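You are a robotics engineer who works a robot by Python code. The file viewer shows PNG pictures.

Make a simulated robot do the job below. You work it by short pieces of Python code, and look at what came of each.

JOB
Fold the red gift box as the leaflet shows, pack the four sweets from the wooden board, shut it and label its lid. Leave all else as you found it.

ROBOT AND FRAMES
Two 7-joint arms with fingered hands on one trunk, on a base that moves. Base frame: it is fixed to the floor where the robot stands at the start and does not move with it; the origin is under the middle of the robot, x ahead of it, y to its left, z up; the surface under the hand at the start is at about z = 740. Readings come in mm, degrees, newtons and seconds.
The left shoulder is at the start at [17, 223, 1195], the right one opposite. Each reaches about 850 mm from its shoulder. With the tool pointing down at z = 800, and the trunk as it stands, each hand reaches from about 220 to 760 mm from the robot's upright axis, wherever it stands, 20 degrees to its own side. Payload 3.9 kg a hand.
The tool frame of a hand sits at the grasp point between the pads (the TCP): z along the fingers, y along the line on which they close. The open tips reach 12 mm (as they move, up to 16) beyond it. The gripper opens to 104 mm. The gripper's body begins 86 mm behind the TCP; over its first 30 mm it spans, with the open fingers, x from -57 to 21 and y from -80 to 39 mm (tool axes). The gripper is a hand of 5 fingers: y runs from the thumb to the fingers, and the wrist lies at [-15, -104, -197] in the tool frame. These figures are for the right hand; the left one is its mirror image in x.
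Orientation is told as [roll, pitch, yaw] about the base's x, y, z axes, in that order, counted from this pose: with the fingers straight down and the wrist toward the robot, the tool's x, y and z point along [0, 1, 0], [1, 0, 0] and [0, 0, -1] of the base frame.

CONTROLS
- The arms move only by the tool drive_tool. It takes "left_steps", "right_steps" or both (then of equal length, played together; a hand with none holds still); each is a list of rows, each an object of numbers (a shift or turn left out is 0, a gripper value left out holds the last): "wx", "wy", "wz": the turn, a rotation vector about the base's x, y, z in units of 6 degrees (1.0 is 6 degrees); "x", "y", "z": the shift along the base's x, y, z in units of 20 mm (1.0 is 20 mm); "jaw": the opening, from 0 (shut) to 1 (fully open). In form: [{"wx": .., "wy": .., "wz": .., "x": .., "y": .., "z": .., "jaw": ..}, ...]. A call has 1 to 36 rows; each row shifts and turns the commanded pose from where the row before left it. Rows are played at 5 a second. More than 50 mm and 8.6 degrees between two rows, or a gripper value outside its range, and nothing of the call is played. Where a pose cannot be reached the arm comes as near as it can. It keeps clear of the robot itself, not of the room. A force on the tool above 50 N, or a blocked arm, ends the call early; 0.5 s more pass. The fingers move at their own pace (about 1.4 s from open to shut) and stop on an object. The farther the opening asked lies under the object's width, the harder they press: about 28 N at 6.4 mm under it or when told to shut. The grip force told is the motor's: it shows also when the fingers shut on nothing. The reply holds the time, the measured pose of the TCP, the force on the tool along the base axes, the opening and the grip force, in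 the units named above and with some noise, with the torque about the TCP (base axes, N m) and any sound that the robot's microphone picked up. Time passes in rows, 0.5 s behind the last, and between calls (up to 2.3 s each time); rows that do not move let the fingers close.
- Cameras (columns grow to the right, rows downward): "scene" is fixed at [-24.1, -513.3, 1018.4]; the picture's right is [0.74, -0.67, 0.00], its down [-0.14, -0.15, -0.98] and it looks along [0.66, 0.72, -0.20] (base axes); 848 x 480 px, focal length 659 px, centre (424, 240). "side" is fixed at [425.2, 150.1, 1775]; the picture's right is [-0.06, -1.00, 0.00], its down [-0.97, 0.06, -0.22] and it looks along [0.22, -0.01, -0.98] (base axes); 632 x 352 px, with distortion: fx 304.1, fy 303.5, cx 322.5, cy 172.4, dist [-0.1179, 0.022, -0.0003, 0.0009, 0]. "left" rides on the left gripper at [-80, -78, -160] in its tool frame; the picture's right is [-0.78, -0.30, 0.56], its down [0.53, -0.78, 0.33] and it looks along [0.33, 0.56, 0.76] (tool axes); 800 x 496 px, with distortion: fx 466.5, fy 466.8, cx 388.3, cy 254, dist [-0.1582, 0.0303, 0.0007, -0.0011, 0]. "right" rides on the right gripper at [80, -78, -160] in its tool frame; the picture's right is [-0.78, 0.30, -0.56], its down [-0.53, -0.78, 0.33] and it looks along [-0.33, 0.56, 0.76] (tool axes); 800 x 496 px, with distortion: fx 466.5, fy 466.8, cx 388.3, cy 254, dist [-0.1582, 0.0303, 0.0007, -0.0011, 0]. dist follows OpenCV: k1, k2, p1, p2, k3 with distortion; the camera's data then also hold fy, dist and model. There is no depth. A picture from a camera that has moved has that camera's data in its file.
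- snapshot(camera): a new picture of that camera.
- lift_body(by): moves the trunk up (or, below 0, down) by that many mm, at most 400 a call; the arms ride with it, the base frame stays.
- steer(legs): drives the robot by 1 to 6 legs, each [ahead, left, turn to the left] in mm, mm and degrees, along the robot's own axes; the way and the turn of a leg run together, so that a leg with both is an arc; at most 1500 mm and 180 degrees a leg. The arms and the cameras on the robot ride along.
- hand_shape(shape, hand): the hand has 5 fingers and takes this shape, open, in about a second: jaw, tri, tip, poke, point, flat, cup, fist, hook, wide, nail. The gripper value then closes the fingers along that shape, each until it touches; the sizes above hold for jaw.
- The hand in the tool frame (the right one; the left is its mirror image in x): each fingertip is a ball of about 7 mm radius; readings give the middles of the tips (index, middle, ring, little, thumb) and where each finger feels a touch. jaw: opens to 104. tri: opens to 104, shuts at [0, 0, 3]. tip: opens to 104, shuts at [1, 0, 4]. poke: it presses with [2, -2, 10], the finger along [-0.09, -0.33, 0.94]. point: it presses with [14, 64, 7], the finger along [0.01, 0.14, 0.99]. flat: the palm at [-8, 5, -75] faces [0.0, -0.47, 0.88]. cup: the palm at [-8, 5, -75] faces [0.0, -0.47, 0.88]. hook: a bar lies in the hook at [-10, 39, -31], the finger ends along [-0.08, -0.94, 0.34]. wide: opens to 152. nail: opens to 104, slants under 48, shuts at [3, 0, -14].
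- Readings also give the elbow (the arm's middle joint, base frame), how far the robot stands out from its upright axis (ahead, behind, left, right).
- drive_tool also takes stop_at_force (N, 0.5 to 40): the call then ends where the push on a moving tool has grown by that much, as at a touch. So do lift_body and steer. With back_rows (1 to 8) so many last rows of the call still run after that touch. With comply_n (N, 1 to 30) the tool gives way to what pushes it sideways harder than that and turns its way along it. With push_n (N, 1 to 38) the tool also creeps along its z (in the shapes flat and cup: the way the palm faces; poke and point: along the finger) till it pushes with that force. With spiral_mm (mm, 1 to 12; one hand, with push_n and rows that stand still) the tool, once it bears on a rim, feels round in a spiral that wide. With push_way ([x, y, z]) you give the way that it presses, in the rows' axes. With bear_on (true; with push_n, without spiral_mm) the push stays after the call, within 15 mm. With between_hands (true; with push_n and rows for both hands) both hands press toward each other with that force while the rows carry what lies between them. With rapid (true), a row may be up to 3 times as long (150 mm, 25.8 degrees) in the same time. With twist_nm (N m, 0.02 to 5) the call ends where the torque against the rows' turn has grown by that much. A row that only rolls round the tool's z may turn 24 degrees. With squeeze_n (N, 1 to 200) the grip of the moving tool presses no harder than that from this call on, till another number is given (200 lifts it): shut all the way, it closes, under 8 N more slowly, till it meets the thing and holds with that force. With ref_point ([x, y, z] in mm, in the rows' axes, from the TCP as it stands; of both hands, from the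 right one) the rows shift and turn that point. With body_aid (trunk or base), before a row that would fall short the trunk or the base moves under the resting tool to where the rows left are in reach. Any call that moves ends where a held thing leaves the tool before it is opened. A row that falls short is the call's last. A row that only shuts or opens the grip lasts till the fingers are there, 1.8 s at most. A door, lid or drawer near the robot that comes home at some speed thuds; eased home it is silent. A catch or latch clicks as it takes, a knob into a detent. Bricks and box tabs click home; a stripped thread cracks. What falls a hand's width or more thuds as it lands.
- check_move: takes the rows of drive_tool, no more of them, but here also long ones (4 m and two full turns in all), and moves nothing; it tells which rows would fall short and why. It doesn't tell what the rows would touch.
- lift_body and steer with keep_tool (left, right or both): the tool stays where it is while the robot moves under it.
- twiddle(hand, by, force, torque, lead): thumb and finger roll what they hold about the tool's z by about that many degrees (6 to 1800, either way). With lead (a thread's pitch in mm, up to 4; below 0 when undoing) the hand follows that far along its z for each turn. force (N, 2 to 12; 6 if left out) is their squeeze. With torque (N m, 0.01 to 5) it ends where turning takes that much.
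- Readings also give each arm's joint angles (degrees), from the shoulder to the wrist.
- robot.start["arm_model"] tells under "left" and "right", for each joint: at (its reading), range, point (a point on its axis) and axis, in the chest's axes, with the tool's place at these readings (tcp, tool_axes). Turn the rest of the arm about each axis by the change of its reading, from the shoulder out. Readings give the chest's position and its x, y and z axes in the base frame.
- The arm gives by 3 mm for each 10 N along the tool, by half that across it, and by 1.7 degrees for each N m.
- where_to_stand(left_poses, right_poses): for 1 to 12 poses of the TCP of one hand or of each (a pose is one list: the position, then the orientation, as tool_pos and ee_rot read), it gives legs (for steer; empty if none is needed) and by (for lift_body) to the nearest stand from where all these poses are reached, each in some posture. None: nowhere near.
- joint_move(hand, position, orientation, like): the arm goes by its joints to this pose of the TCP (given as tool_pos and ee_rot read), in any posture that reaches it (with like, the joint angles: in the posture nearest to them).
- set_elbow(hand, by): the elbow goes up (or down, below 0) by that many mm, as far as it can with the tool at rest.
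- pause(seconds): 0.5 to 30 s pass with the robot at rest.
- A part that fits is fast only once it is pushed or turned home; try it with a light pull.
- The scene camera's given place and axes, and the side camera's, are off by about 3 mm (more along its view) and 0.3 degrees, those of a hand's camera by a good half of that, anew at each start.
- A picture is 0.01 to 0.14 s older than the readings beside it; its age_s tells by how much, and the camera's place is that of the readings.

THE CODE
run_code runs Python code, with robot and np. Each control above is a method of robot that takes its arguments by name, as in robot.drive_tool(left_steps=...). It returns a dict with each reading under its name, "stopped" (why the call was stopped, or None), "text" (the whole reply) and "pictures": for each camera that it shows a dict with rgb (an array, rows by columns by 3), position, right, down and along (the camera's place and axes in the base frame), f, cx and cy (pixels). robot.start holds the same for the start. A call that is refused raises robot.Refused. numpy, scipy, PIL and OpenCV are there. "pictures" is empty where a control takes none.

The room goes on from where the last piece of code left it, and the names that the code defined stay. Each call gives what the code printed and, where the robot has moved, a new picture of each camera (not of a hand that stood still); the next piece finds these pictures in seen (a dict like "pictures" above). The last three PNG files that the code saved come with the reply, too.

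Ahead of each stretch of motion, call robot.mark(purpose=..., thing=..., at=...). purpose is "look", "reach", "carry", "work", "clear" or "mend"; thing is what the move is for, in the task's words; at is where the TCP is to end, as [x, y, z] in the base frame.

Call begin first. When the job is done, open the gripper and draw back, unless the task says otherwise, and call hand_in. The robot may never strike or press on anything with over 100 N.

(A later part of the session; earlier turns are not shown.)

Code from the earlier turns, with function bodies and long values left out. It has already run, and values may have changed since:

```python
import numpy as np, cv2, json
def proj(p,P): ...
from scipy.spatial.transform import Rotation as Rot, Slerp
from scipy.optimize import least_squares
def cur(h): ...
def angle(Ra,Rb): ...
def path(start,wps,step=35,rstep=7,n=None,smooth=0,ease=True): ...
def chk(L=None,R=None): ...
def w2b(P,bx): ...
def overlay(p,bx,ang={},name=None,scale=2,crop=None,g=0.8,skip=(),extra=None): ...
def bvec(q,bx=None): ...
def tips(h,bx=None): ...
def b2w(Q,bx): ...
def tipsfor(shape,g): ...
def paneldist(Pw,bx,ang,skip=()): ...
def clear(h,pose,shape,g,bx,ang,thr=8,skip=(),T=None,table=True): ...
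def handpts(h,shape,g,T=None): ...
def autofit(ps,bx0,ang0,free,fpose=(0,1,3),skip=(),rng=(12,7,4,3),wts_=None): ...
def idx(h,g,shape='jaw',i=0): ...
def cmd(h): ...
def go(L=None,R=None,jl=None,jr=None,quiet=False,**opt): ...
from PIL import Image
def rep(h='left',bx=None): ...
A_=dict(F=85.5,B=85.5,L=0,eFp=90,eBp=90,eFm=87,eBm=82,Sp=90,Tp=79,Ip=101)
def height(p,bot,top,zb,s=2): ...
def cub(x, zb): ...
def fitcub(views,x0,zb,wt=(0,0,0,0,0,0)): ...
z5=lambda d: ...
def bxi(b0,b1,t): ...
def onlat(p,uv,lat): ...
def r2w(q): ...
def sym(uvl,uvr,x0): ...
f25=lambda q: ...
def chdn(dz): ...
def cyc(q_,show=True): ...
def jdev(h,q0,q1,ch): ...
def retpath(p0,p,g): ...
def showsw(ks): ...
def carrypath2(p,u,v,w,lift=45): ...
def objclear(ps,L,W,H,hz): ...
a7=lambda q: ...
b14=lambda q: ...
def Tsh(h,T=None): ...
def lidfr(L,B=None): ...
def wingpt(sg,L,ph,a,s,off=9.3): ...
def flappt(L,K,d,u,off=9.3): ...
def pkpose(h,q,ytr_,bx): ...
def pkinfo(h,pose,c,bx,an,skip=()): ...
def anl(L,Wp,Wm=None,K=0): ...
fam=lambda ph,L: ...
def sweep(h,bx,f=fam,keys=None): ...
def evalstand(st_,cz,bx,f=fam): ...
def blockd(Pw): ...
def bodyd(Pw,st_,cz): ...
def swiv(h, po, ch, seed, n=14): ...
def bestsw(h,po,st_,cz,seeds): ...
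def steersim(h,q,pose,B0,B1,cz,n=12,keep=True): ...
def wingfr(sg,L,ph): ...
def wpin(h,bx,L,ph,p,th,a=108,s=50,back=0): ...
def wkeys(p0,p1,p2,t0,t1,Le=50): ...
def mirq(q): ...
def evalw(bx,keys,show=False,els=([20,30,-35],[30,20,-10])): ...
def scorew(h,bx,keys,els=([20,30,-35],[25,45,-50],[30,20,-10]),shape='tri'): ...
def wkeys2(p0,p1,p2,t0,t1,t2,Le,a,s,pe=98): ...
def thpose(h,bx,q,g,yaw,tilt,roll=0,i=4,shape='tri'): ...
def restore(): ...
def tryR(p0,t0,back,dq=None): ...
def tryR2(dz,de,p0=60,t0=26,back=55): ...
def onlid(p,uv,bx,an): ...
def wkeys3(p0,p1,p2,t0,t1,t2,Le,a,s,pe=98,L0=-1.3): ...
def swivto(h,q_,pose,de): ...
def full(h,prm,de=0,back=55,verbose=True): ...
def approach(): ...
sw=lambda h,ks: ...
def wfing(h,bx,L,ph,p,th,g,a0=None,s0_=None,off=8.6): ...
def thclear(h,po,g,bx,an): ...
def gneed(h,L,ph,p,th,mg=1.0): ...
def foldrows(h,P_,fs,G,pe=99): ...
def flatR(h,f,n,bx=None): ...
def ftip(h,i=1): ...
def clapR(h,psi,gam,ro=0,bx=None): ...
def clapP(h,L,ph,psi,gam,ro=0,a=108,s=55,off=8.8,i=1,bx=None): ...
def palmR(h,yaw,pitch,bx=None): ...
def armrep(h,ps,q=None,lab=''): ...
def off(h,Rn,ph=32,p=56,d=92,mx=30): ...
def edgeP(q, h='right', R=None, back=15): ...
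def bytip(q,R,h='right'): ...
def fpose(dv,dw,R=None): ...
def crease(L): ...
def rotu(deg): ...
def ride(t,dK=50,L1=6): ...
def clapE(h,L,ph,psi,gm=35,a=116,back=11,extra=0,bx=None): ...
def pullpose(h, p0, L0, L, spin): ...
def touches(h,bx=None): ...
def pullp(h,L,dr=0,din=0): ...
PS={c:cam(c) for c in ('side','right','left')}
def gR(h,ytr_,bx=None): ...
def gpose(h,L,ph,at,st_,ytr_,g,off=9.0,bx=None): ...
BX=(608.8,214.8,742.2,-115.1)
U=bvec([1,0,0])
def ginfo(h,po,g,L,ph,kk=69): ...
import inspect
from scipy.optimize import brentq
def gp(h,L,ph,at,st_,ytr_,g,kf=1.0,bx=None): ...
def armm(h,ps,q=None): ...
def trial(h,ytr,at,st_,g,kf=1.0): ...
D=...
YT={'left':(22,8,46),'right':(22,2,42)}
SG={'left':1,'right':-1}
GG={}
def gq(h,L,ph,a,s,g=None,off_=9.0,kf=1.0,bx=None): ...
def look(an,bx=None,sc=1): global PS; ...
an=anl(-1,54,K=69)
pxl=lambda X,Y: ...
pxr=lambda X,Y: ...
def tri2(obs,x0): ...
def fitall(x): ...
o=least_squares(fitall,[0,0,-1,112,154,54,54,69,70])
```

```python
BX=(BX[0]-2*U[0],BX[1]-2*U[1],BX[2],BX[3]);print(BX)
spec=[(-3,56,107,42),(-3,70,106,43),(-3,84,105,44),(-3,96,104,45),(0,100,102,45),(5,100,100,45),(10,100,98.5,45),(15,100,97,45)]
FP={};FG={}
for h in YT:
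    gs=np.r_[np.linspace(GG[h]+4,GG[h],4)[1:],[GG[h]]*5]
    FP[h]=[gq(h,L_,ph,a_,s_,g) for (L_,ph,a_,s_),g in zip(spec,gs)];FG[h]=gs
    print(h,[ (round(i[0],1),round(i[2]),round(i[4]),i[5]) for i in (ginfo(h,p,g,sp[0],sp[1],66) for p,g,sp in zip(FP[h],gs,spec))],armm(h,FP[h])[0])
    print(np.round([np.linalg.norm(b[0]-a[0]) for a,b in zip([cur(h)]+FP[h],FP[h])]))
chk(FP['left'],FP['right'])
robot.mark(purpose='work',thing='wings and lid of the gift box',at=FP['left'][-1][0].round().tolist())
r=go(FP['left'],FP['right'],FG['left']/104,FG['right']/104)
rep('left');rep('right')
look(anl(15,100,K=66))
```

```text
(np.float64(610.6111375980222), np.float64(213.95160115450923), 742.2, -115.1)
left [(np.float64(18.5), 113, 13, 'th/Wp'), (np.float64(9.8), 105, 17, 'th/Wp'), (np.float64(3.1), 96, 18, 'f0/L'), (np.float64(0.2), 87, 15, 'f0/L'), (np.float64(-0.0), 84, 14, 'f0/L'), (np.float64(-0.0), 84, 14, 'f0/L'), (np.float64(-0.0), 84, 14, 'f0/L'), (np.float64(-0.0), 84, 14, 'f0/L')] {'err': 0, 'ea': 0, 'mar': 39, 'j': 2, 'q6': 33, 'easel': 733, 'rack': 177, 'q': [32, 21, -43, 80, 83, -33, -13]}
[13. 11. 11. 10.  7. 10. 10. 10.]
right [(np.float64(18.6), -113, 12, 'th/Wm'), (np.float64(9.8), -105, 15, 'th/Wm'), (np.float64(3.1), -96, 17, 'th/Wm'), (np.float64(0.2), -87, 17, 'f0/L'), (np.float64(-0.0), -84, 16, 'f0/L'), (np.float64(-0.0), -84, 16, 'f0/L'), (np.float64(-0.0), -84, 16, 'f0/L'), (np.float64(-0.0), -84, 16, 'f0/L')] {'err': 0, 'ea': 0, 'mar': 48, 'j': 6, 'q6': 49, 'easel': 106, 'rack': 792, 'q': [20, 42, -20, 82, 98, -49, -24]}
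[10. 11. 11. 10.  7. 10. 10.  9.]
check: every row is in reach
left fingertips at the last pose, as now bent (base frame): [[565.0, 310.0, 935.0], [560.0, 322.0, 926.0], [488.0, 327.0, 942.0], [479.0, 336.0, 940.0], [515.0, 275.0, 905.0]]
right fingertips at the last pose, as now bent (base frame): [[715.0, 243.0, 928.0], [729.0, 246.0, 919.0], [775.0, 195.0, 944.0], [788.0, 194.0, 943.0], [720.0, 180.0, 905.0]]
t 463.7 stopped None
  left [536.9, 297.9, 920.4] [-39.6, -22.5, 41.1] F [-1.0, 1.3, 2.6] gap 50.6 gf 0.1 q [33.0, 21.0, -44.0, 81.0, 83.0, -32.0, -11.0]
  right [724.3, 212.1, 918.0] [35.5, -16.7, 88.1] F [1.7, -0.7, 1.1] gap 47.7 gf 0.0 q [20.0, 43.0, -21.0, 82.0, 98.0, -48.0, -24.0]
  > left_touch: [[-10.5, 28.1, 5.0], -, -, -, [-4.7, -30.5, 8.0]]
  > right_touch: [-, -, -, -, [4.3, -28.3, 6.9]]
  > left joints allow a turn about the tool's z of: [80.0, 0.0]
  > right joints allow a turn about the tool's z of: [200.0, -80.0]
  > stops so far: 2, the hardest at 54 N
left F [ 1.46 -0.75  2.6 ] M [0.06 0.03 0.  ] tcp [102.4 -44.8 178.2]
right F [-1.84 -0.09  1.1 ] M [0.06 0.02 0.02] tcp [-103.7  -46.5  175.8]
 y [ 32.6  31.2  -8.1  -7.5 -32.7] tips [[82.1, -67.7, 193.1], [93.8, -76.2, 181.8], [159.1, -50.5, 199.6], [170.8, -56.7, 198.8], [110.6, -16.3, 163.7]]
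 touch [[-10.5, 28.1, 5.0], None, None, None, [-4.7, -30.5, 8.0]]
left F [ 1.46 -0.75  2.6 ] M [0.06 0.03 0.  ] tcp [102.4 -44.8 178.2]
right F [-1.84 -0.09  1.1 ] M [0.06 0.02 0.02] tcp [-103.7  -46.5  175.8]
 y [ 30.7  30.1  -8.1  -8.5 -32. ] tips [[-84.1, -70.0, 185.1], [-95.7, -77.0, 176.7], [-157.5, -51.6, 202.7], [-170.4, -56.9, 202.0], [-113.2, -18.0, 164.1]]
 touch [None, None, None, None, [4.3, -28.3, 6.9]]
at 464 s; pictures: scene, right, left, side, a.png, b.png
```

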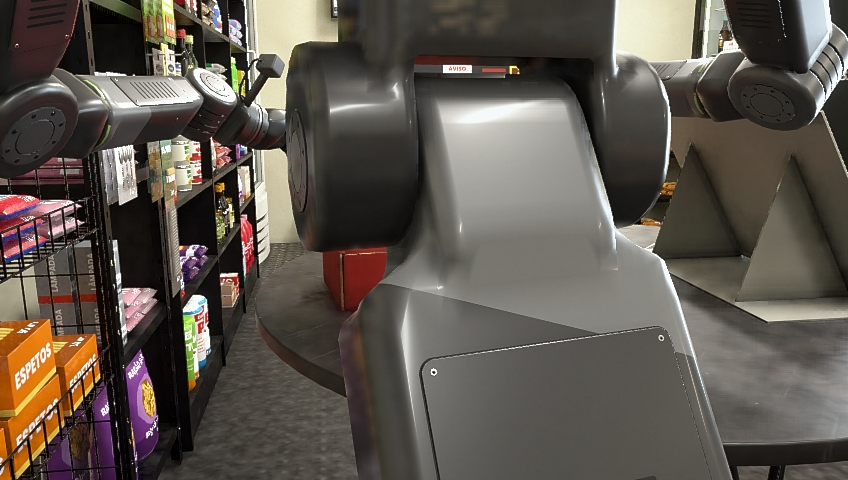

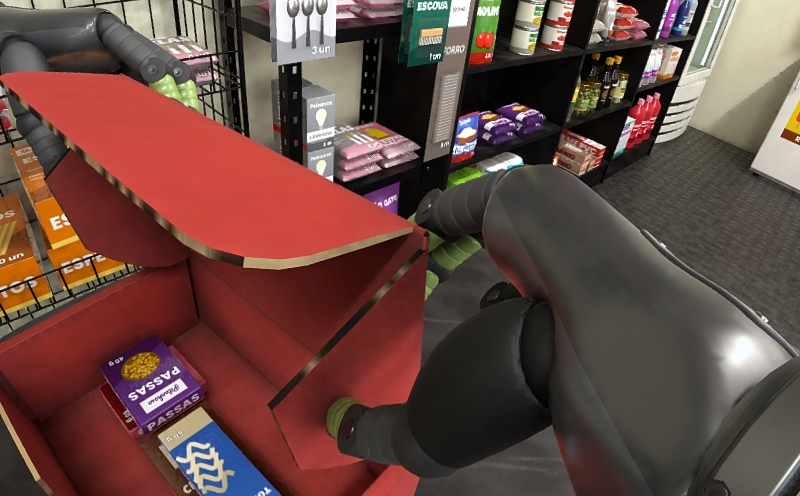

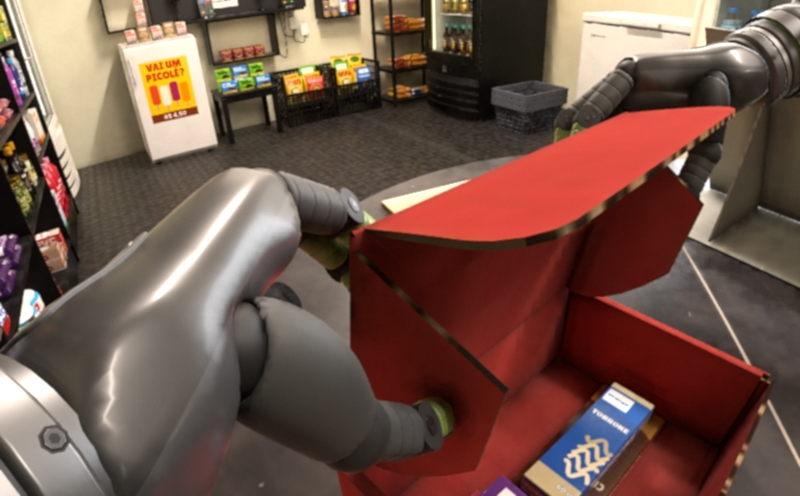

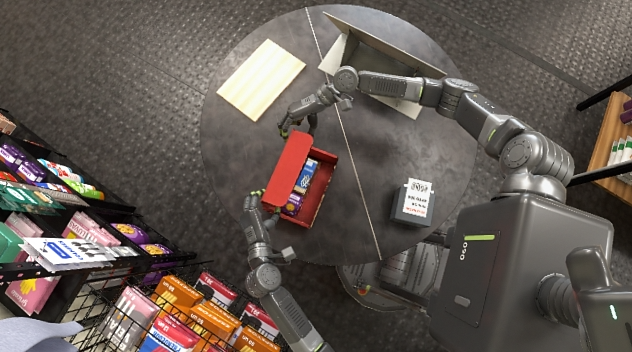

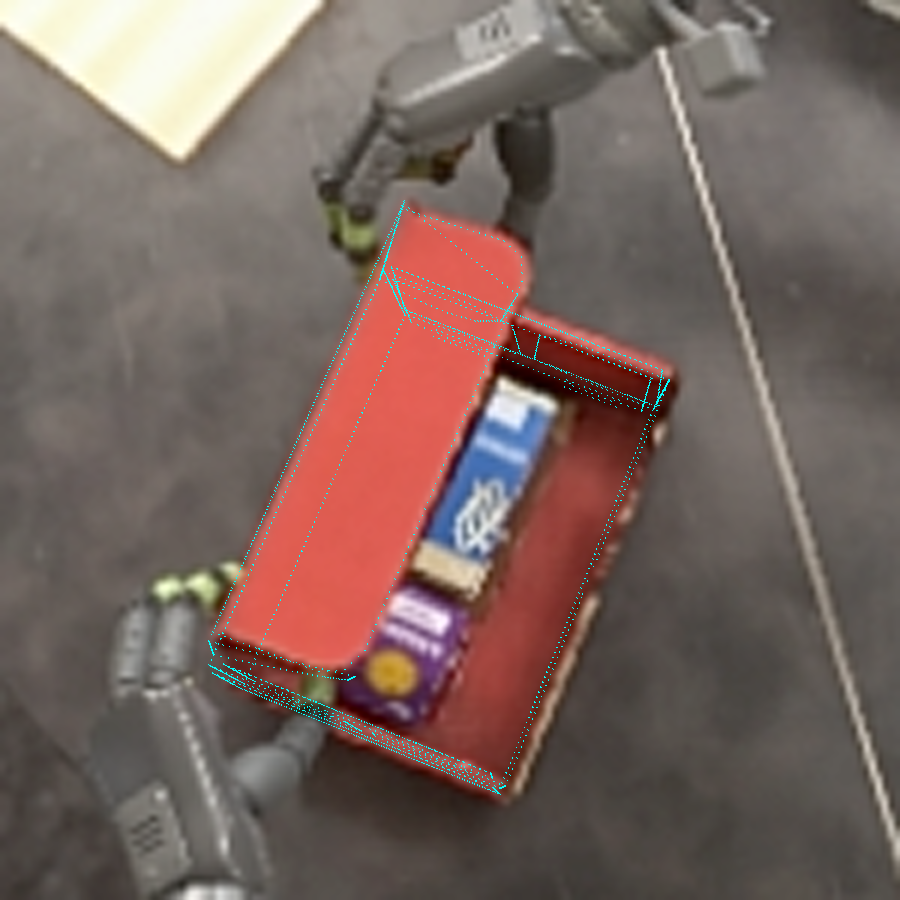

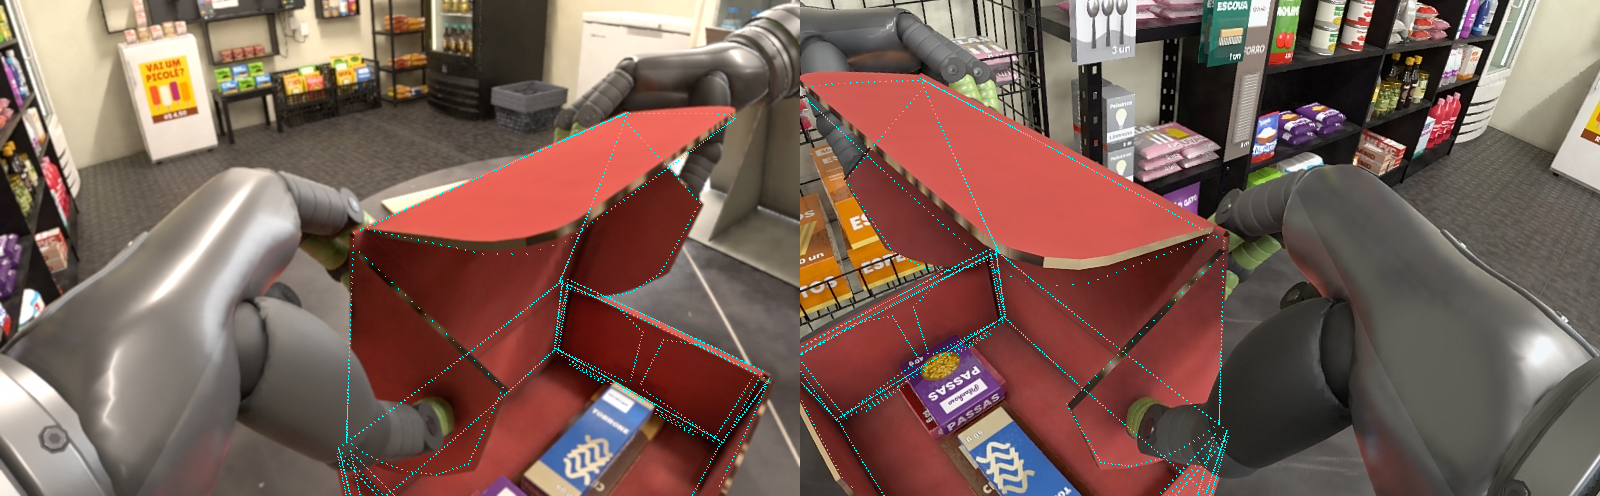

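```python
spec=[(20,96),(27,95),(34,94),(41,93),(47,92),(52,91)]
for h in YT:
    FP[h]=[gq(h,L_,100,a_,45 if h=='left' else 46.3) for L_,a_ in spec]
    print(h,[clear(h,p,'tri',GG[h],BX,anl(sp[0],100,K=66),thr=12,skip=('Wp','Wm','L')) for p,sp in zip(FP[h],spec)],armm(h,FP[h])[0])
chk(FP['left'],FP['right'])
robot.mark(purpose='work',thing='lid of the gift box',at=FP['left'][-1][0].round().tolist())
r=go(FP['left'],FP['right'])
rep('left');rep('right')
look(anl(52,100,K=66))
```

```text
left [[], [], [], [], [], []] {'err': 0, 'ea': 0, 'mar': 31, 'j': 2, 'q6': 25, 'easel': 714, 'rack': 186, 'q': [8, 8, -21, 78, 114, -38, -96]}
right [[], [], [], [], [], []] {'err': 0, 'ea': 0, 'mar': 46, 'j': 5, 'q6': 41, 'easel': 105, 'rack': 792, 'q': [-2, 24, 3, 83, 118, -49, -89]}
check: every row is in reach
left fingertips at the last pose, as now bent (base frame): [[538.0, 253.0, 900.0], [533.0, 270.0, 896.0], [461.0, 270.0, 894.0], [453.0, 280.0, 896.0], [502.0, 244.0, 845.0]]
right fingertips at the last pose, as now bent (base frame): [[690.0, 189.0, 892.0], [705.0, 194.0, 889.0], [746.0, 136.0, 895.0], [760.0, 135.0, 897.0], [704.0, 151.0, 844.0]]
t 465.5 stopped None
  left [514.2, 252.0, 875.6] [-15.0, -54.8, 25.3] F [-2.0, 0.6, 2.0] gap 48.6 gf 0.0 q [8.0, 8.0, -21.0, 79.0, 113.0, -37.0, -96.0]
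  right [702.5, 168.7, 871.0] [14.3, -49.8, 100.2] F [1.2, -1.3, 1.6] gap 47.4 gf 0.1 q [-2.0, 24.0, 4.0, 83.0, 117.0, -50.0, -88.0]
  > left_touch: [[-12.8, 25.8, 5.1], -, -, -, [-3.0, -29.7, 7.4]]
  > right_touch: [[12.6, 26.3, 4.9], -, -, -, [3.0, -29.7, 6.6]]
  > left joints allow a turn about the tool's z of: [320.0, -90.0]
  > right joints allow a turn about the tool's z of: [40.0, -130.0]
  > stops so far: 2, the hardest at 54 N
left F [2.07 0.31 2.  ] M [ 0.04 -0.06 -0.03] tcp [103.4   6.4 133.4]
right F [-1.64  0.67  1.6 ] M [0.02 0.01 0.03] tcp [-102.4    2.   128.8]
 y [ 31.2  31.2  -8.1  -7.5 -32.5] tips [[82.9, -2.2, 157.6], [95.0, -16.5, 155.3], [160.2, 15.0, 153.7], [172.0, 9.6, 156.8], [113.4, 19.3, 105.1]]
 touch [[-12.8, 25.8, 5.1], None, None, None, [-3.0, -29.7, 7.4]]
left F [2.07 0.31 2.  ] M [ 0.04 -0.06 -0.03] tcp [103.4   6.4 133.4]
right F [-1.64  0.67  1.6 ] M [0.02 0.01 0.03] tcp [-102.4    2.   128.8]
 y [ 30.9  30.1  -8.1  -8.5 -32.3] tips [[-82.4, -10.5, 150.8], [-94.5, -21.7, 148.0], [-156.3, 14.3, 153.0], [-169.3, 9.6, 155.6], [-113.0, 17.0, 102.0]]
 touch [[12.6, 26.3, 4.9], None, None, None, [3.0, -29.7, 6.6]]
at 465 s; pictures: scene, right, left, side, a.png, b.png
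```

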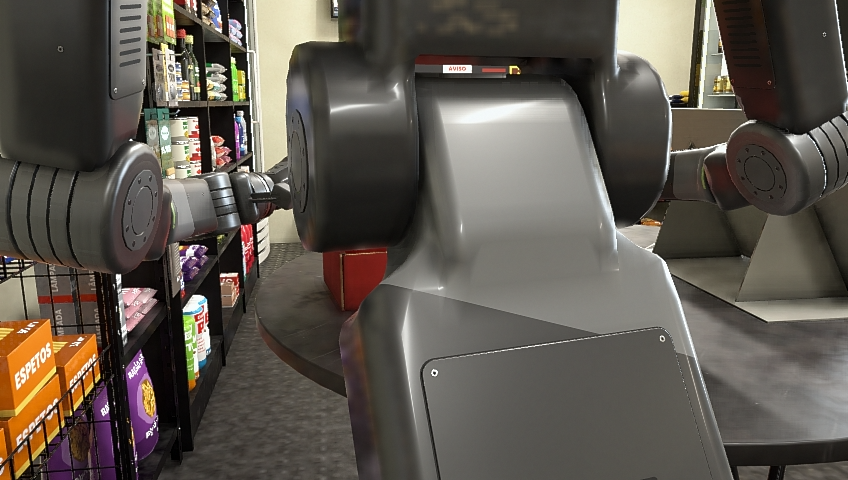

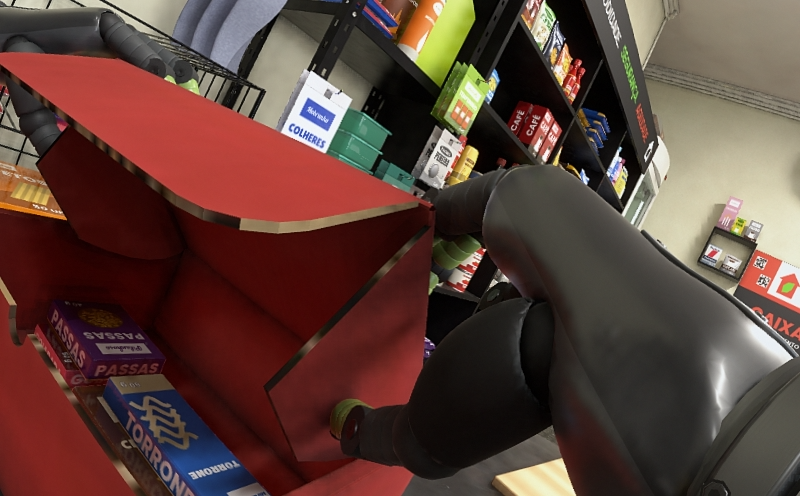

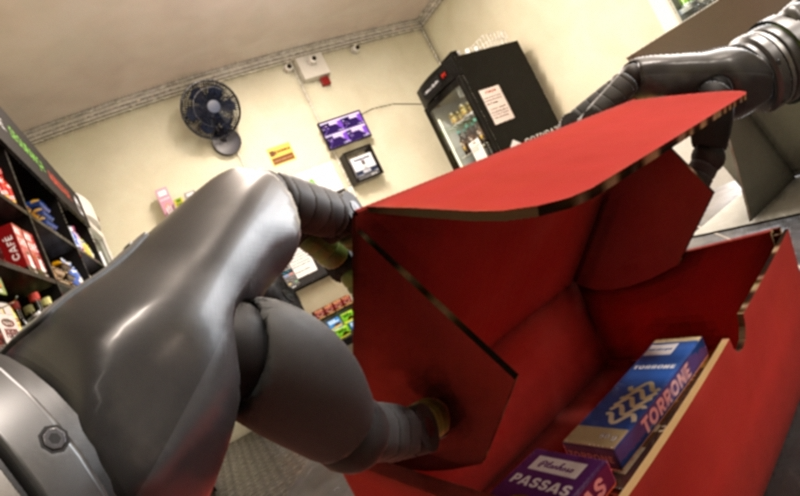

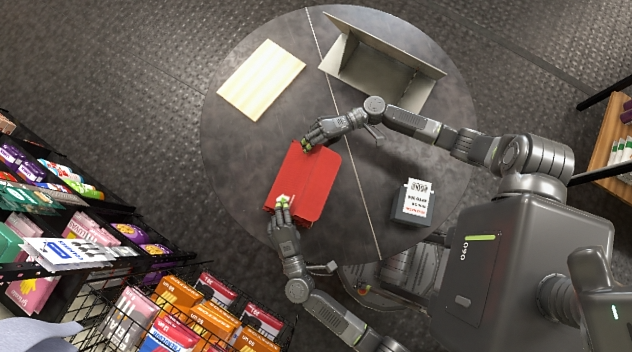

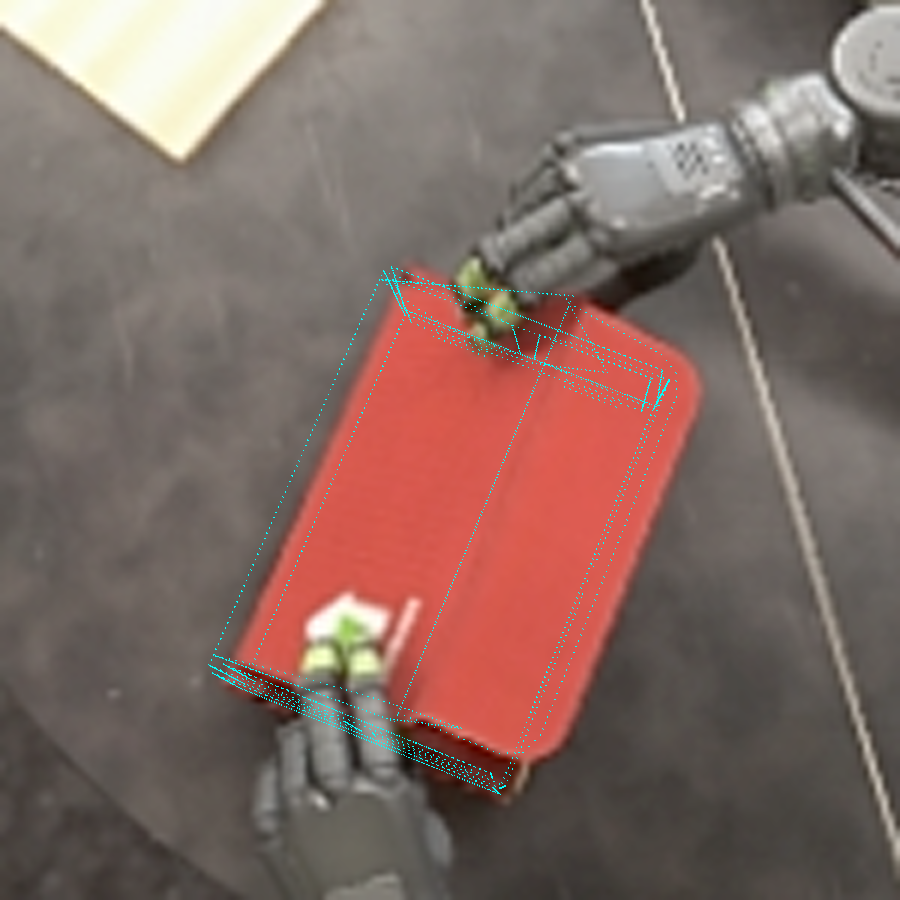

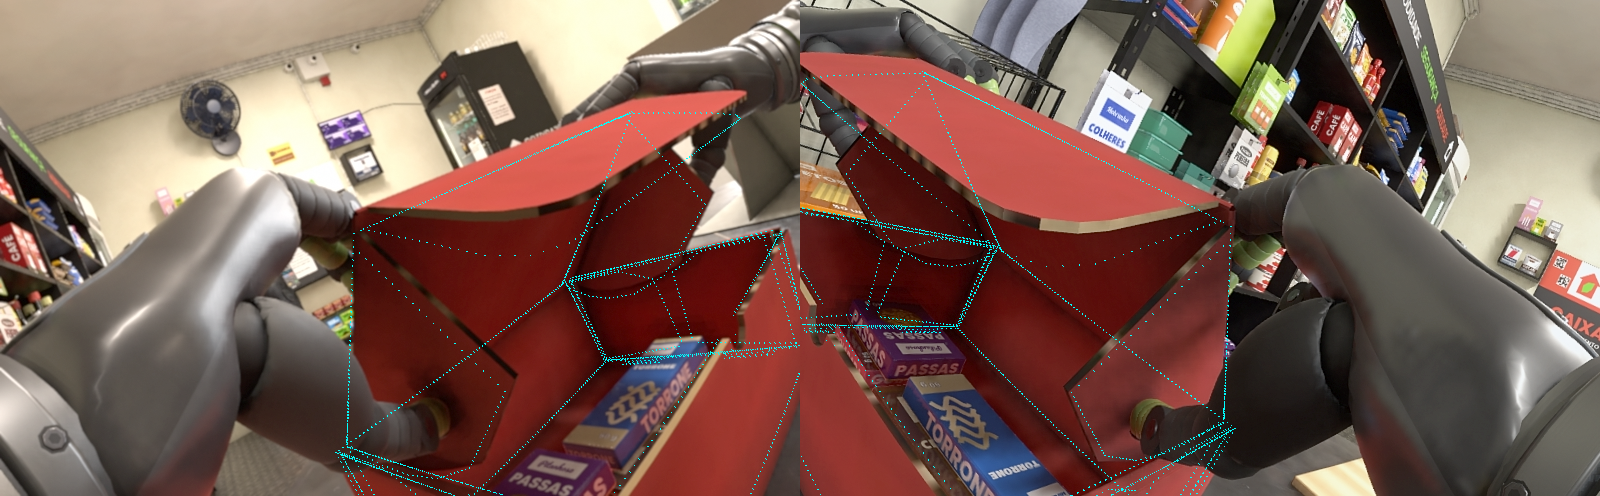

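```python
an0=dict(anl(43,100,K=66),B=93)
bx1,an1=autofit([PS['left'],PS['right']],BX,an0,['L','B','K','F'],fpose=(0,1,3))
print(np.round(np.array(bx1[:4])-BX,1))
Image.fromarray(overlay(PS['left'],bx1[:4],an1,scale=2.5,crop=(320,70,800,496))).save('a.png')
Image.fromarray(overlay(PS['right'],bx1[:4],an1,scale=2.5,crop=(0,40,480,496))).save('b.png')
Image.fromarray(overlay(PS['side'],bx1[:4],an1,scale=6,crop=(225,95,375,245))).save('c.png')
```

```text
pose [ 606.5  209.6  742.2 -114.8    0.     0. ] {'L': 43.9, 'B': 91.5, 'K': 65.9, 'F': 85.0} sd [1.1 0.6 0.3 0.5 0.4 0.8 0.7] n [85, 54] med 0.35
[-4.1 -4.4  0.   0.3]
at 465 s; pictures: a.png, b.png, c.png
```

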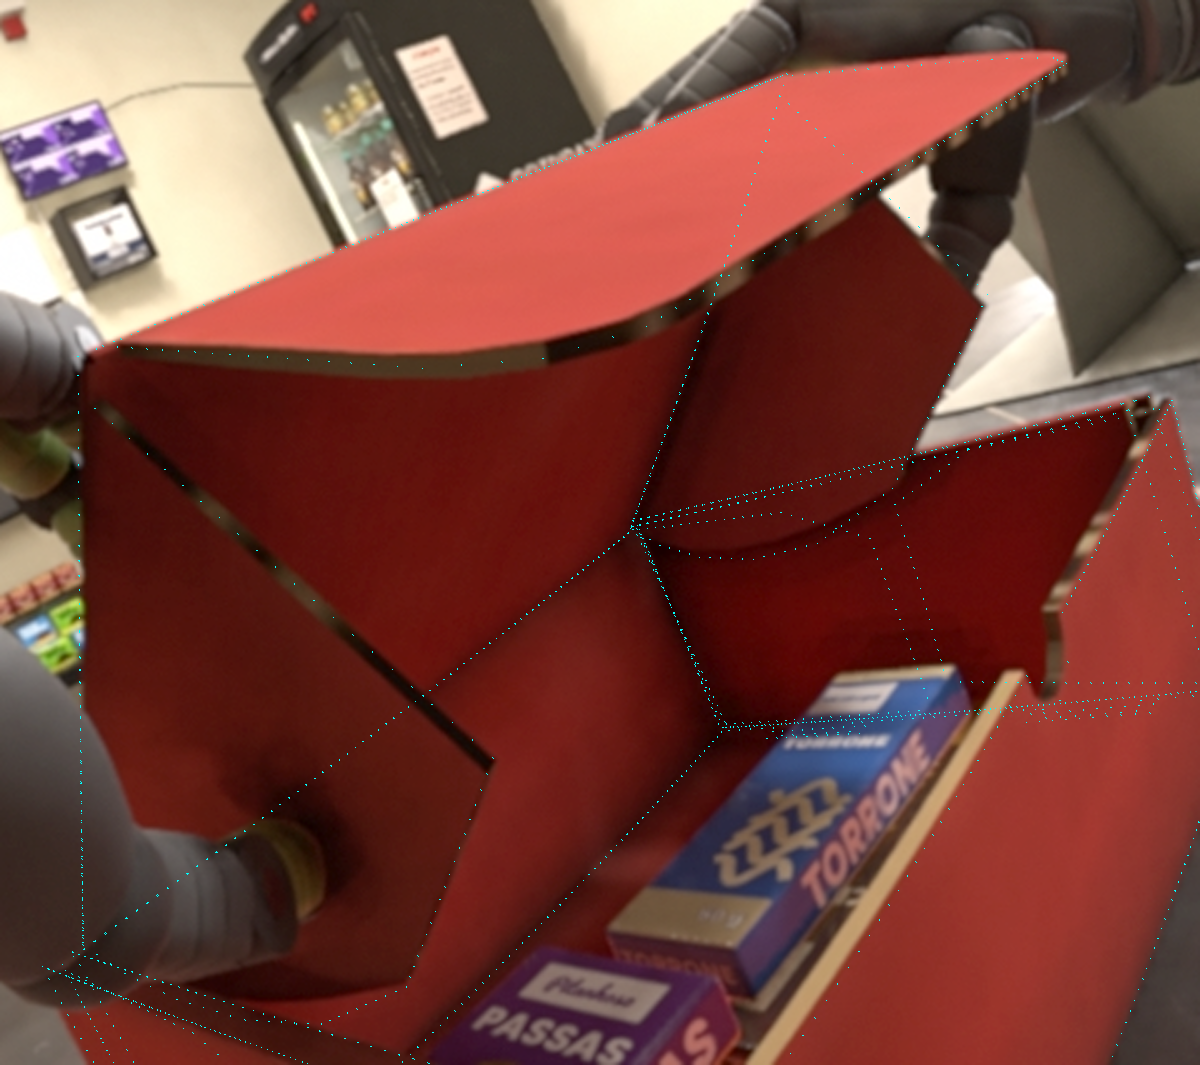

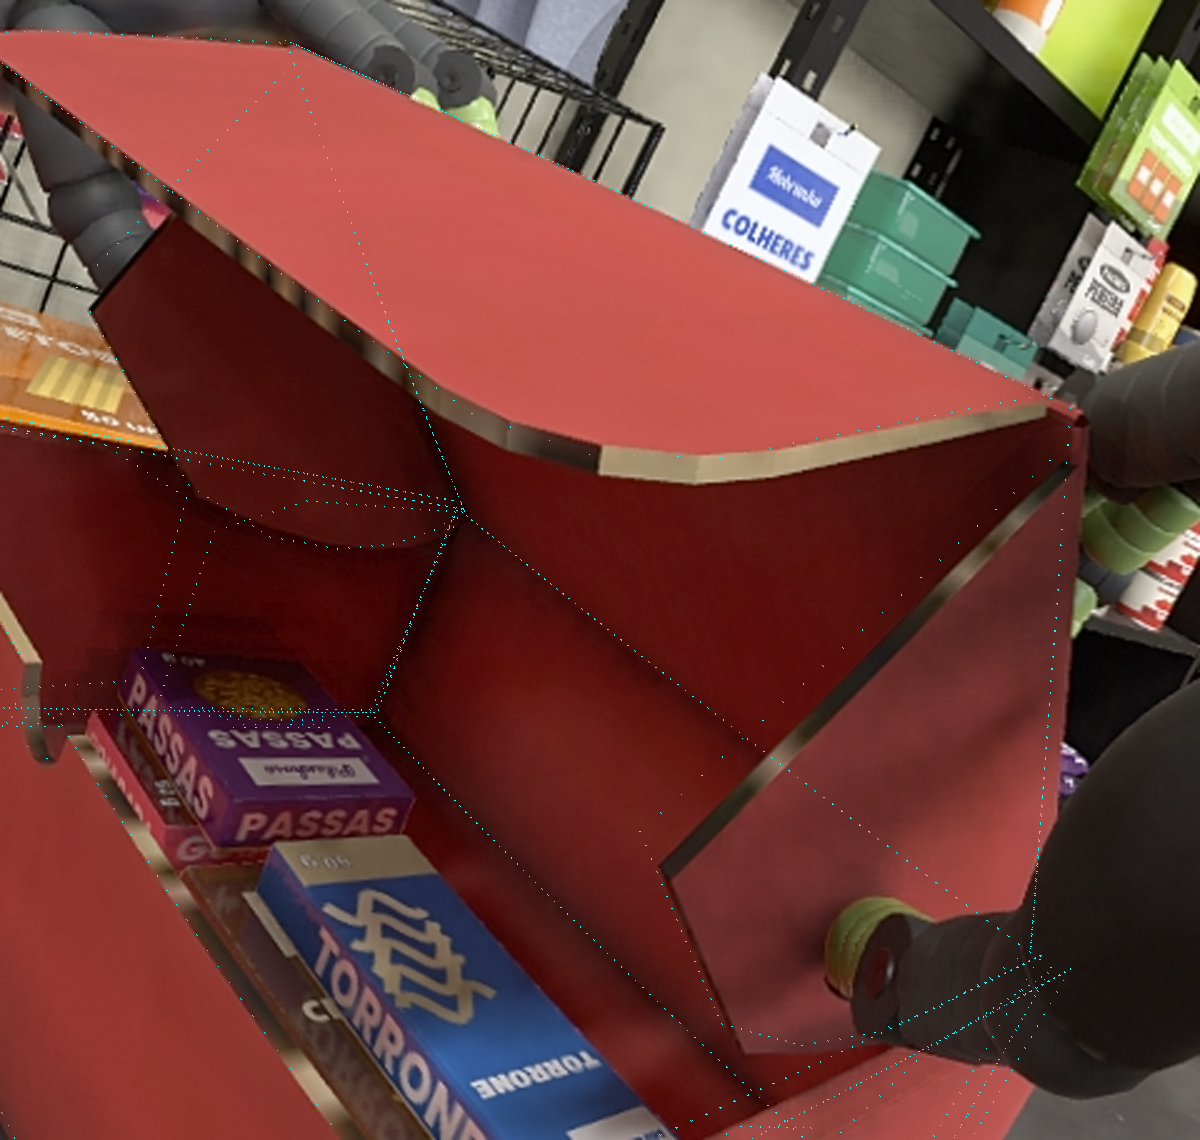

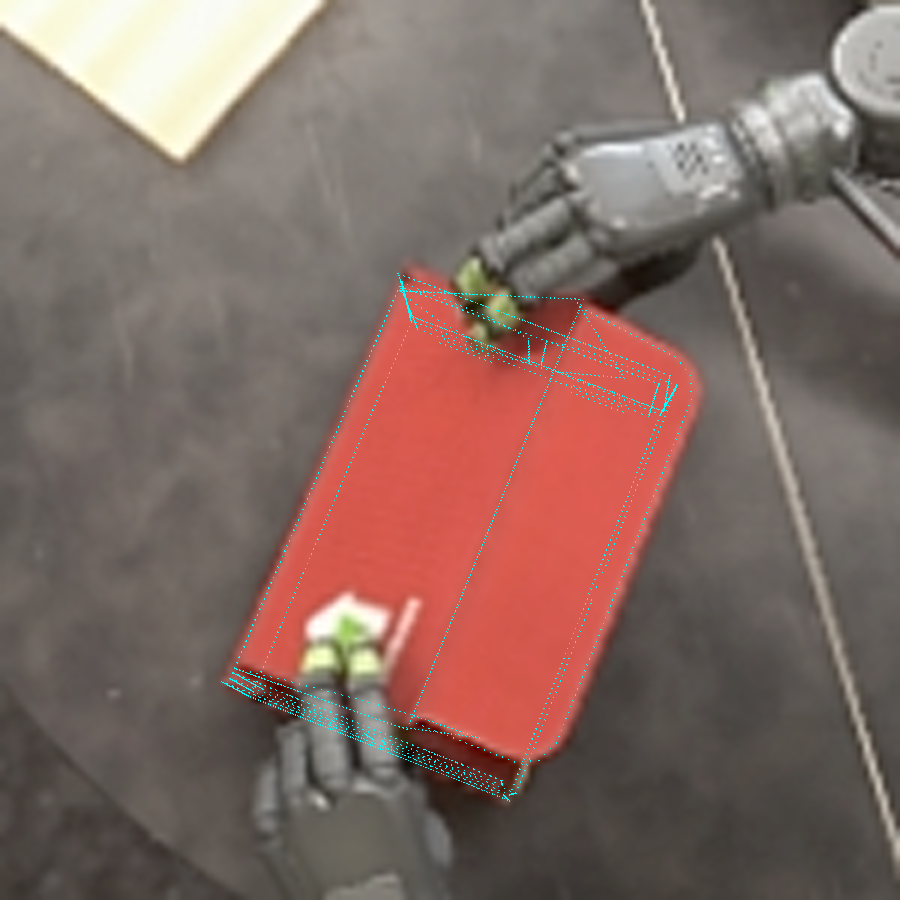

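```python
BX=tuple(float(x) for x in bx1[:4])
U=bvec([1,0,0],BX);V=bvec([0,1,0],BX);A_['B']=91.5
Z=np.array([0,0,1.])
def aboutH(po,deg,shift=(0,0,0)):
    Hw=b2w(lidfr(0)[0],BX);Rr=rotu(deg);return (Hw+Rr@(po[0]-Hw)+bvec(shift),Rr@po[1])
def lidc(q,L):
    H,e,n=lidfr(L);q=np.asarray(q)-H;return np.round([q@e,q@n],1)
print('left idx',lidc(tips('left')[0],44),'right idx',lidc(tips('right')[0],44),tips('left')[4],tips('right')[4])
gF=50
def fpo(L,Kk,d,u=-8,tilt=22,roll=12,yaw=0,off_=9.0,L0=48):
    R=rotu(L-L0)@gR('right',(yaw,tilt,roll));return (b2w(flappt(L,Kk,d,u,off_)[0],BX)-R@idx('right',gF,'tri',4),R)
for tl in (14,18,22,26):
    p=fpo(48,104,40,tilt=tl);print(tl,[lidc(w2b(p[0]+p[1]@idx('right',gF,'tri',i),BX),48).tolist() for i in (0,1)],clear('right',p,'tri',gF,BX,anl(48,90,K=104),thr=14),angle(p[1],cur('right')[1]))
```

```text
left idx [104.5  -8.9] right idx [94.6 -9.2] [111.6  12.9 105.1] [-114.8   12.   102. ]
14 [[116.5, -12.1], [113.2, -9.8]] [(0, 'th', 'K'), (1, 'f1', 'L'), (1, 'f2', 'K'), (1, 'f2', 'L'), (3, 'f3', 'K'), (3, 'f3', 'L'), (4, 'f0', 'L')] 50.54271089182964
18 [[120.3, -14.6], [116.9, -12.4]] [(0, 'th', 'K'), (2, 'f2', 'K'), (2, 'f2', 'L'), (4, 'f1', 'L'), (5, 'f3', 'K'), (5, 'f3', 'L'), (6, 'f0', 'L')] 47.92937441535491
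22 [[124.3, -16.7], [120.7, -14.9]] [(0, 'th', 'K'), (4, 'f2', 'K'), (4, 'f2', 'L'), (7, 'f1', 'L'), (7, 'f3', 'K'), (7, 'f3', 'L'), (8, 'f0', 'L')] 45.50546693688407
26 [[128.4, -18.6], [124.7, -17.0]] [(0, 'th', 'K'), (7, 'f2', 'K'), (7, 'f2', 'L'), (9, 'f1', 'L'), (9, 'f3', 'K'), (9, 'f3', 'L'), (10, 'f0', 'L')] 43.302901857286514
at 465 s; pictures: none, as the robot has not moved
```

```python
def fpo(L,Kk,d,ytr,g,u=-8,off_=9.0,L0=48):
    R=rotu(L-L0)@gR('right',ytr);return (b2w(flappt(L,Kk,d,u,off_)[0],BX)-R@idx('right',g,'tri',4),R)
fn=lambda p,g,L:[lidc(w2b(p[0]+p[1]@idx('right',g,'tri',i),BX),L) for i in (0,1)]
for d in (36,42):
  for ro in (-12,0,8):
    for tl in (22,30,38):
        ytr=(0,tl,ro);g=brentq(lambda g:max(x[1] for x in fn(fpo(48,104,d,ytr,g),g,48))+9.5,10,90);p=fpo(48,104,d,ytr,g)
        cl=[c for c in clear('right',p,'tri',g,BX,anl(48,90,K=104),thr=14) if c[1] not in('th','f0','f1')]
        P,Rr,N=handpts('right','tri',g);T=tipsfor('tri',g);Pw=p[0]+P@p[1].T;dd=paneldist(Pw,BX,anl(48,90,K=104),())
        far=np.min([np.linalg.norm(P-T[i],axis=1) for i in (0,1,4)],0)>18;k=np.isin(N,['f0','f1','th'])&far
        print(d,ytr,round(g),[x.tolist() for x in fn(p,g,48)],cl[:2],round((np.minimum(dd['L'],dd['K'])-Rr-1.5)[k].min()),round(angle(p[1],cur('right')[1])))
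```

```text
36 (0, 22, -12) 39 [[127.2, -9.5], [130.0, -10.9]] [] 15 61
36 (0, 30, -12) 36 [[135.2, -9.5], [138.1, -10.5]] [] 16 59
36 (0, 38, -12) 33 [[142.3, -9.5], [145.3, -10.1]] [] 15 58
36 (0, 22, 0) 39 [[129.0, -9.7], [128.5, -9.5]] [(13, 'f2', 'K'), (13, 'f2', 'L')] 16 53
36 (0, 30, 0) 35 [[136.9, -9.7], [136.4, -9.5]] [] 17 49
36 (0, 38, 0) 33 [[143.9, -9.6], [143.5, -9.5]] [] 16 47
36 (0, 22, 8) 39 [[129.7, -10.8], [127.1, -9.5]] [(9, 'f2', 'K'), (9, 'f2', 'L')] 16 48
36 (0, 30, 8) 36 [[137.8, -10.5], [135.1, -9.5]] [(14, 'f2', 'K'), (14, 'f2', 'L')] 17 44
36 (0, 38, 8) 33 [[145.0, -10.1], [142.2, -9.5]] [] 15 41
42 (0, 22, -12) 46 [[122.8, -9.5], [125.5, -10.9]] [(14, 'f2', 'K'), (14, 'f2', 'L')] 15 61
42 (0, 30, -12) 42 [[131.7, -9.5], [134.5, -10.5]] [] 16 59
42 (0, 38, -12) 39 [[139.7, -9.5], [142.6, -10.1]] [] 14 58
42 (0, 22, 0) 45 [[124.5, -9.7], [124.1, -9.5]] [(9, 'f2', 'K'), (9, 'f2', 'L')] 16 53
42 (0, 30, 0) 42 [[133.3, -9.7], [132.9, -9.5]] [] 17 49
42 (0, 38, 0) 39 [[141.3, -9.6], [140.8, -9.5]] [] 15 47
42 (0, 22, 8) 46 [[125.2, -10.8], [122.7, -9.5]] [(5, 'f2', 'K'), (5, 'f2', 'L')] 16 48
42 (0, 30, 8) 42 [[134.3, -10.5], [131.6, -9.5]] [(10, 'f2', 'K'), (10, 'f2', 'L')] 17 44
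42 (0, 38, 8) 39 [[142.4, -10.0], [139.6, -9.5]] [] 15 41
at 465 s; pictures: none, as the robot has not moved
```

```python
YF=(0,28,2);gF=brentq(lambda g:max(x[1] for x in fn(fpo(48,104,42,YF,g),g,48))+9.5,10,90);print(gF)
def tipw(h,p,g): return w2b(p[0]+np.array([idx(h,g,'tri',i) for i in (0,1,4)])@p[1].T,BX).round().astype(int).tolist()
c0={h:cmd(h) for h in SG}
Lp=[aboutH(c0['left'],2,(5,0,0)),aboutH(c0['left'],4,(11,0,0))]
Rp=[aboutH(c0['right'],2,(-5,0,0)),aboutH(c0['right'],4,(-13,0,0))]
pre=fpo(48,66,42,YF,gF,off_=22)
sl=Slerp([0,1],Rot.from_matrix([Rp[1][1],pre[1]]));g1=GG['right']
th=lambda q,f,g:(b2w(q,BX)-sl(f).as_matrix()@idx('right',g,'tri',4),sl(f).as_matrix())
Rq=path(Rp[1],[th([-142,38,135],0.15,g1),th([-132,72,190],0.45,g1),th([-60,90,205],0.82,gF),pre],n=10,smooth=1)
Rp+=Rq;gR_=np.r_[[g1]*6,[gF]*6]
an=anl(48,89,K=66)
for p,g in zip(Rp,gR_): print(tipw('right',p,g),clear('right',p,'tri',g,BX,an,thr=12))
print('step',np.round([np.linalg.norm(b[0]-a[0]) for a,b in zip([c0['right']]+Rp,Rp)]),np.round([angle(a[1],b[1]) for a,b in zip([c0['right']]+Rp,Rp)],1))
print(tipw('left',Lp[1],GG['left']),clear('left',Lp[1],'tri',GG['left'],BX,an,thr=12))
R2=[fpo(48,k,42,YF,gF) for k in (68,80,92,103)]+[fpo(L_,104,42,YF,gF) for L_ in (53,60,66.5)]
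o=armrep('right',Rp);o=armrep('right',R2,q=o[-1][0])
print([clear('right',p,'tri',gF,BX,anl(L_,90,K=k),thr=12) for p,(L_,k) in zip(R2,[(48,68),(48,80),(48,92),(48,103),(53,104),(60,104),(66.5,104)])])
chk(Lp,Rp)
```

```text
42.36559139784946
[[-90, -13, 150], [-101, -25, 147], [-119, 13, 100]] [(-2, 'th', 'Wm'), (5, 'f0', 'L'), (11, 'f1', 'L')]
[[-98, -11, 147], [-109, -23, 145], [-127, 14, 97]] [(1, 'f0', 'L'), (6, 'th', 'Wm'), (8, 'f1', 'L'), (8, 'f1', 'Wm'), (9, 'f0', 'Wm'), (10, 'th', 'Sm'), (10, 'th', 'Tm')]
[[-105, -3, 162], [-116, -15, 160], [-133, 24, 113]] [(8, 'f0', 'L'), (9, 'f0', 'Wm')]
[[-111, 7, 182], [-123, -4, 179], [-139, 37, 134]] []
[[-112, 17, 202], [-125, 7, 200], [-138, 51, 157]] []
[[-107, 25, 219], [-122, 17, 217], [-132, 64, 176]] []
[[-97, 33, 228], [-113, 26, 226], [-118, 72, 192]] []
[[-79, 37, 232], [-95, 32, 230], [-97, 80, 198]] []
[[-59, 40, 232], [-75, 36, 231], [-74, 85, 201]] []
[[-37, 41, 227], [-53, 38, 225], [-49, 89, 197]] []
[[-16, 39, 216], [-33, 38, 215], [-25, 89, 188]] []
[[0, 37, 206], [-17, 37, 205], [-8, 88, 180]] []
step [ 6.  9. 19. 24. 25. 22. 19. 21. 23. 24. 24. 19.] [2.  2.  2.5 5.  6.  6.  6.  6.  6.  5.6 4.8 2.4]
[[93, -8, 152], [103, -22, 151], [122, 10, 98]] [(1, 'th', 'Wp'), (4, 'f0', 'L'), (10, 'th', 'Sp'), (10, 'th', 'Tp'), (11, 'f1', 'L'), (12, 'th', 'Ip')]
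 right err 0 margin 5 |q6| 11 easel 136 rack 608 block 137 torso 0 q [-20. -18.  -8. 131. -15. -46.  -5.] elb [ 399. -287.  973.]
 right err 0 margin 5 |q6| 1 easel 394 rack 602 block 99 torso 0 q [-27. -14.  -4. 109. -10.   1.  -3.] elb [ 406. -331.  980.]
[[(0, 'th', 'K'), (9, 'f0', 'K'), (9, 'f0', 'L'), (9, 'f1', 'K'), (9, 'f1', 'L')], [(0, 'th', 'K'), (4, 'f1', 'L'), (5, 'f0', 'L'), (6, 'f0', 'K'), (6, 'f1', 'K')], [(0, 'th', 'K'), (2, 'f0', 'L'), (2, 'f1', 'L'), (9, 'f0', 'K'), (10, 'f1', 'K')], [(0, 'th', 'K'), (1, 'f1', 'L'), (2, 'f0', 'L')], [(0, 'th', 'K'), (1, 'f1', 'L'), (2, 'f0', 'L'), (12, 'f2', 'K'), (12, 'f2', 'L')], [(0, 'th', 'K'), (1, 'f1', 'L'), (2, 'f0', 'L'), (12, 'f2', 'K'), (12, 'f2', 'L')], [(0, 'th', 'K'), (1, 'f1', 'L'), (2, 'f0', 'L'), (10, 'th', 'F'), (12, 'f2', 'K'), (12, 'f2', 'L')]]
check: every row is in reach
left fingertips at the last pose, as now bent (base frame): [[525.0, 252.0, 894.0], [521.0, 270.0, 892.0], [449.0, 270.0, 888.0], [440.0, 279.0, 891.0], [490.0, 248.0, 839.0]]
right fingertips at the last pose, as now bent (base frame): [[591.0, 179.0, 948.0], [606.0, 172.0, 947.0], [598.0, 110.0, 981.0], [607.0, 101.0, 986.0], [577.0, 124.0, 919.0]]
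at 465 s; pictures: scene, side
```

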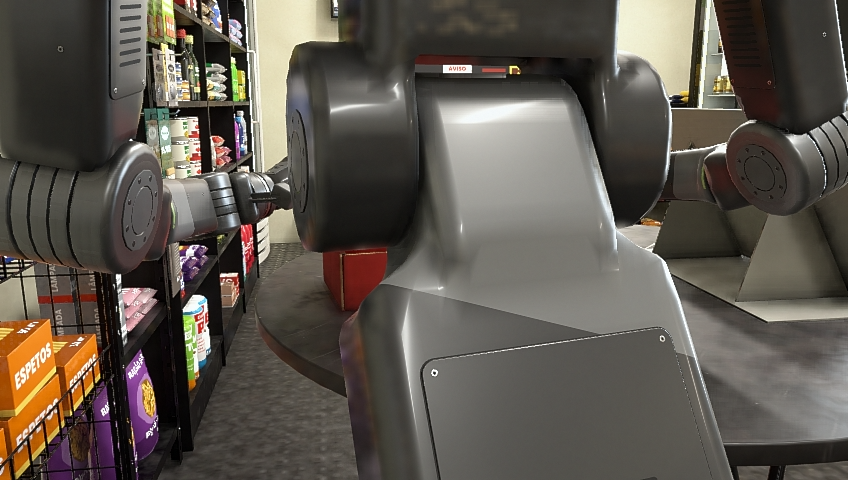

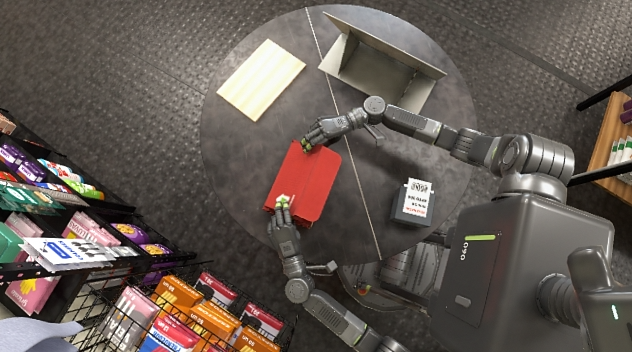

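```python
def fpo(h,L,Kk,d,ytr,g,u=-8,off_=9.0,L0=48):
    R=rotu(L-L0)@gR(h,ytr);return (b2w(flappt(L,Kk,d,u,off_)[0],BX)-R@idx(h,g,'tri',4),R)
fn=lambda h,p,g,L:[lidc(w2b(p[0]+p[1]@idx(h,g,'tri',i),BX),L) for i in (0,1)]
def ftrial(h,ytr,u,d=42,show=True):
    sg=SG[h];g=brentq(lambda g:max(x[1] for x in fn(h,fpo(h,48,104,d,ytr,g,u),g,48))+9.5,10,100);p=fpo(h,48,104,d,ytr,g,u)
    cl=[c for c in clear(h,p,'tri',g,BX,anl(48,90,K=104),thr=20) if c[1] not in('th','f0','f1')]
    A=[aboutH(c0[h],2,(sg*5,0,0)),aboutH(c0[h],4,(sg*13,0,0))];pre=fpo(h,48,66,d,ytr,g,u,off_=22)
    sl=Slerp([0,1],Rot.from_matrix([A[1][1],pre[1]]));th=lambda q,f,g:(b2w([sg*q[0],q[1],q[2]],BX)-sl(f).as_matrix()@idx(h,g,'tri',4),sl(f).as_matrix())
    A+=path(A[1],[th([142,38,135],0.15,GG[h]),th([132,72,190],0.45,GG[h]),th([(132+sg*u)/2,90,203],0.82,g),pre],n=9,smooth=1)
    B_=[fpo(h,48,k,d,ytr,g,u) for k in (68,80,92,103)]+[fpo(h,L_,104,d,ytr,g,u) for L_ in (53,60,66.5)]
    if show:
        print(ytr,u,'g',round(g),[x.tolist() for x in fn(h,p,g,48)],cl[:1],'turn',round(angle(p[1],c0[h][1])));armrep(h,A+B_)
    return A,B_,g
for ytr in ((20,28,0),(30,28,0),(30,28,-10),(40,26,-10),(40,26,-20)): ftrial('right',ytr,-30)
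for ytr in ((0,28,0),(15,28,0),(30,28,-5)): ftrial('left',ytr,15)
```

```text
(20, 28, 0) -30 g 46 [[134.3, -9.5], [129.4, -13.1]] [(10, 'f2', 'K')] turn 34
 right err 0 margin 11 |q6| 4 easel 134 rack 667 block 102 torso 81 q [-23.  12. -11. 111.  15.  -4. -15.] elb [ 547. -368.  967.]
(30, 28, 0) -30 g 50 [[137.2, -9.5], [130.3, -14.8]] [(10, 'f2', 'K')] turn 28
 right err 0 margin 14 |q6| 4 easel 131 rack 687 block 108 torso 116 q [-19.  24. -17. 111.  27.  -4. -22.] elb [ 617. -367.  978.]
(30, 28, -10) -30 g 51 [[135.8, -9.5], [131.5, -15.9]] [(14, 'f2', 'K')] turn 35
 right err 0 margin 11 |q6| 3 easel 134 rack 660 block 102 torso 75 q [-23.  12. -13. 111.  12.  -3. -23.] elb [ 547. -368.  967.]
(40, 26, -10) -30 g 58 [[137.4, -9.5], [131.3, -17.7]] [(15, 'f2', 'K')] turn 32
 right err 0 margin 13 |q6| 7 easel 131 rack 676 block 115 torso 106 q [-19.  22. -18. 112.  21.  -7. -27.] elb [ 610. -363.  975.]
(40, 26, -20) -30 g 59 [[136.0, -9.5], [132.6, -18.7]] [(18, 'f2', 'K')] turn 39
 right err 0 margin 11 |q6| 4 easel 134 rack 651 block 103 torso 67 q [-23.  11. -14. 112.   8.  -4. -31.] elb [ 545. -366.  966.]
(0, 28, 0) 15 g 42 [[131.2, -9.7], [130.8, -9.5]] [(13, 'f2', 'K')] turn 58
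 left err 0 margin 0 |q6| 18 easel 456 rack 254 block 112 torso 0 q [ -14.  -19.  -37.   84. -111.  -34.   91.] elb [ 202. -177.  970.]
(15, 28, 0) 15 g 45 [[133.3, -9.5], [129.4, -12.2]] [(10, 'f2', 'K')] turn 45
 left err 0 margin 0 |q6| 10 easel 495 rack 251 block 134 torso 0 q [ -18.  -20.  -29.   90. -112.  -10.   82.] elb [ 199. -195.  976.]
(30, 28, -5) 15 g 51 [[136.5, -9.5], [130.9, -15.4]] [(12, 'f2', 'K')] turn 38
 left err 0 margin 2 |q6| 4 easel 515 rack 245 block 153 torso 0 q [-16. -17. -28.  93. -18.  -4. -17.] elb [ 188. -182.  968.]
at 465 s; pictures: none, as the robot has not moved
```

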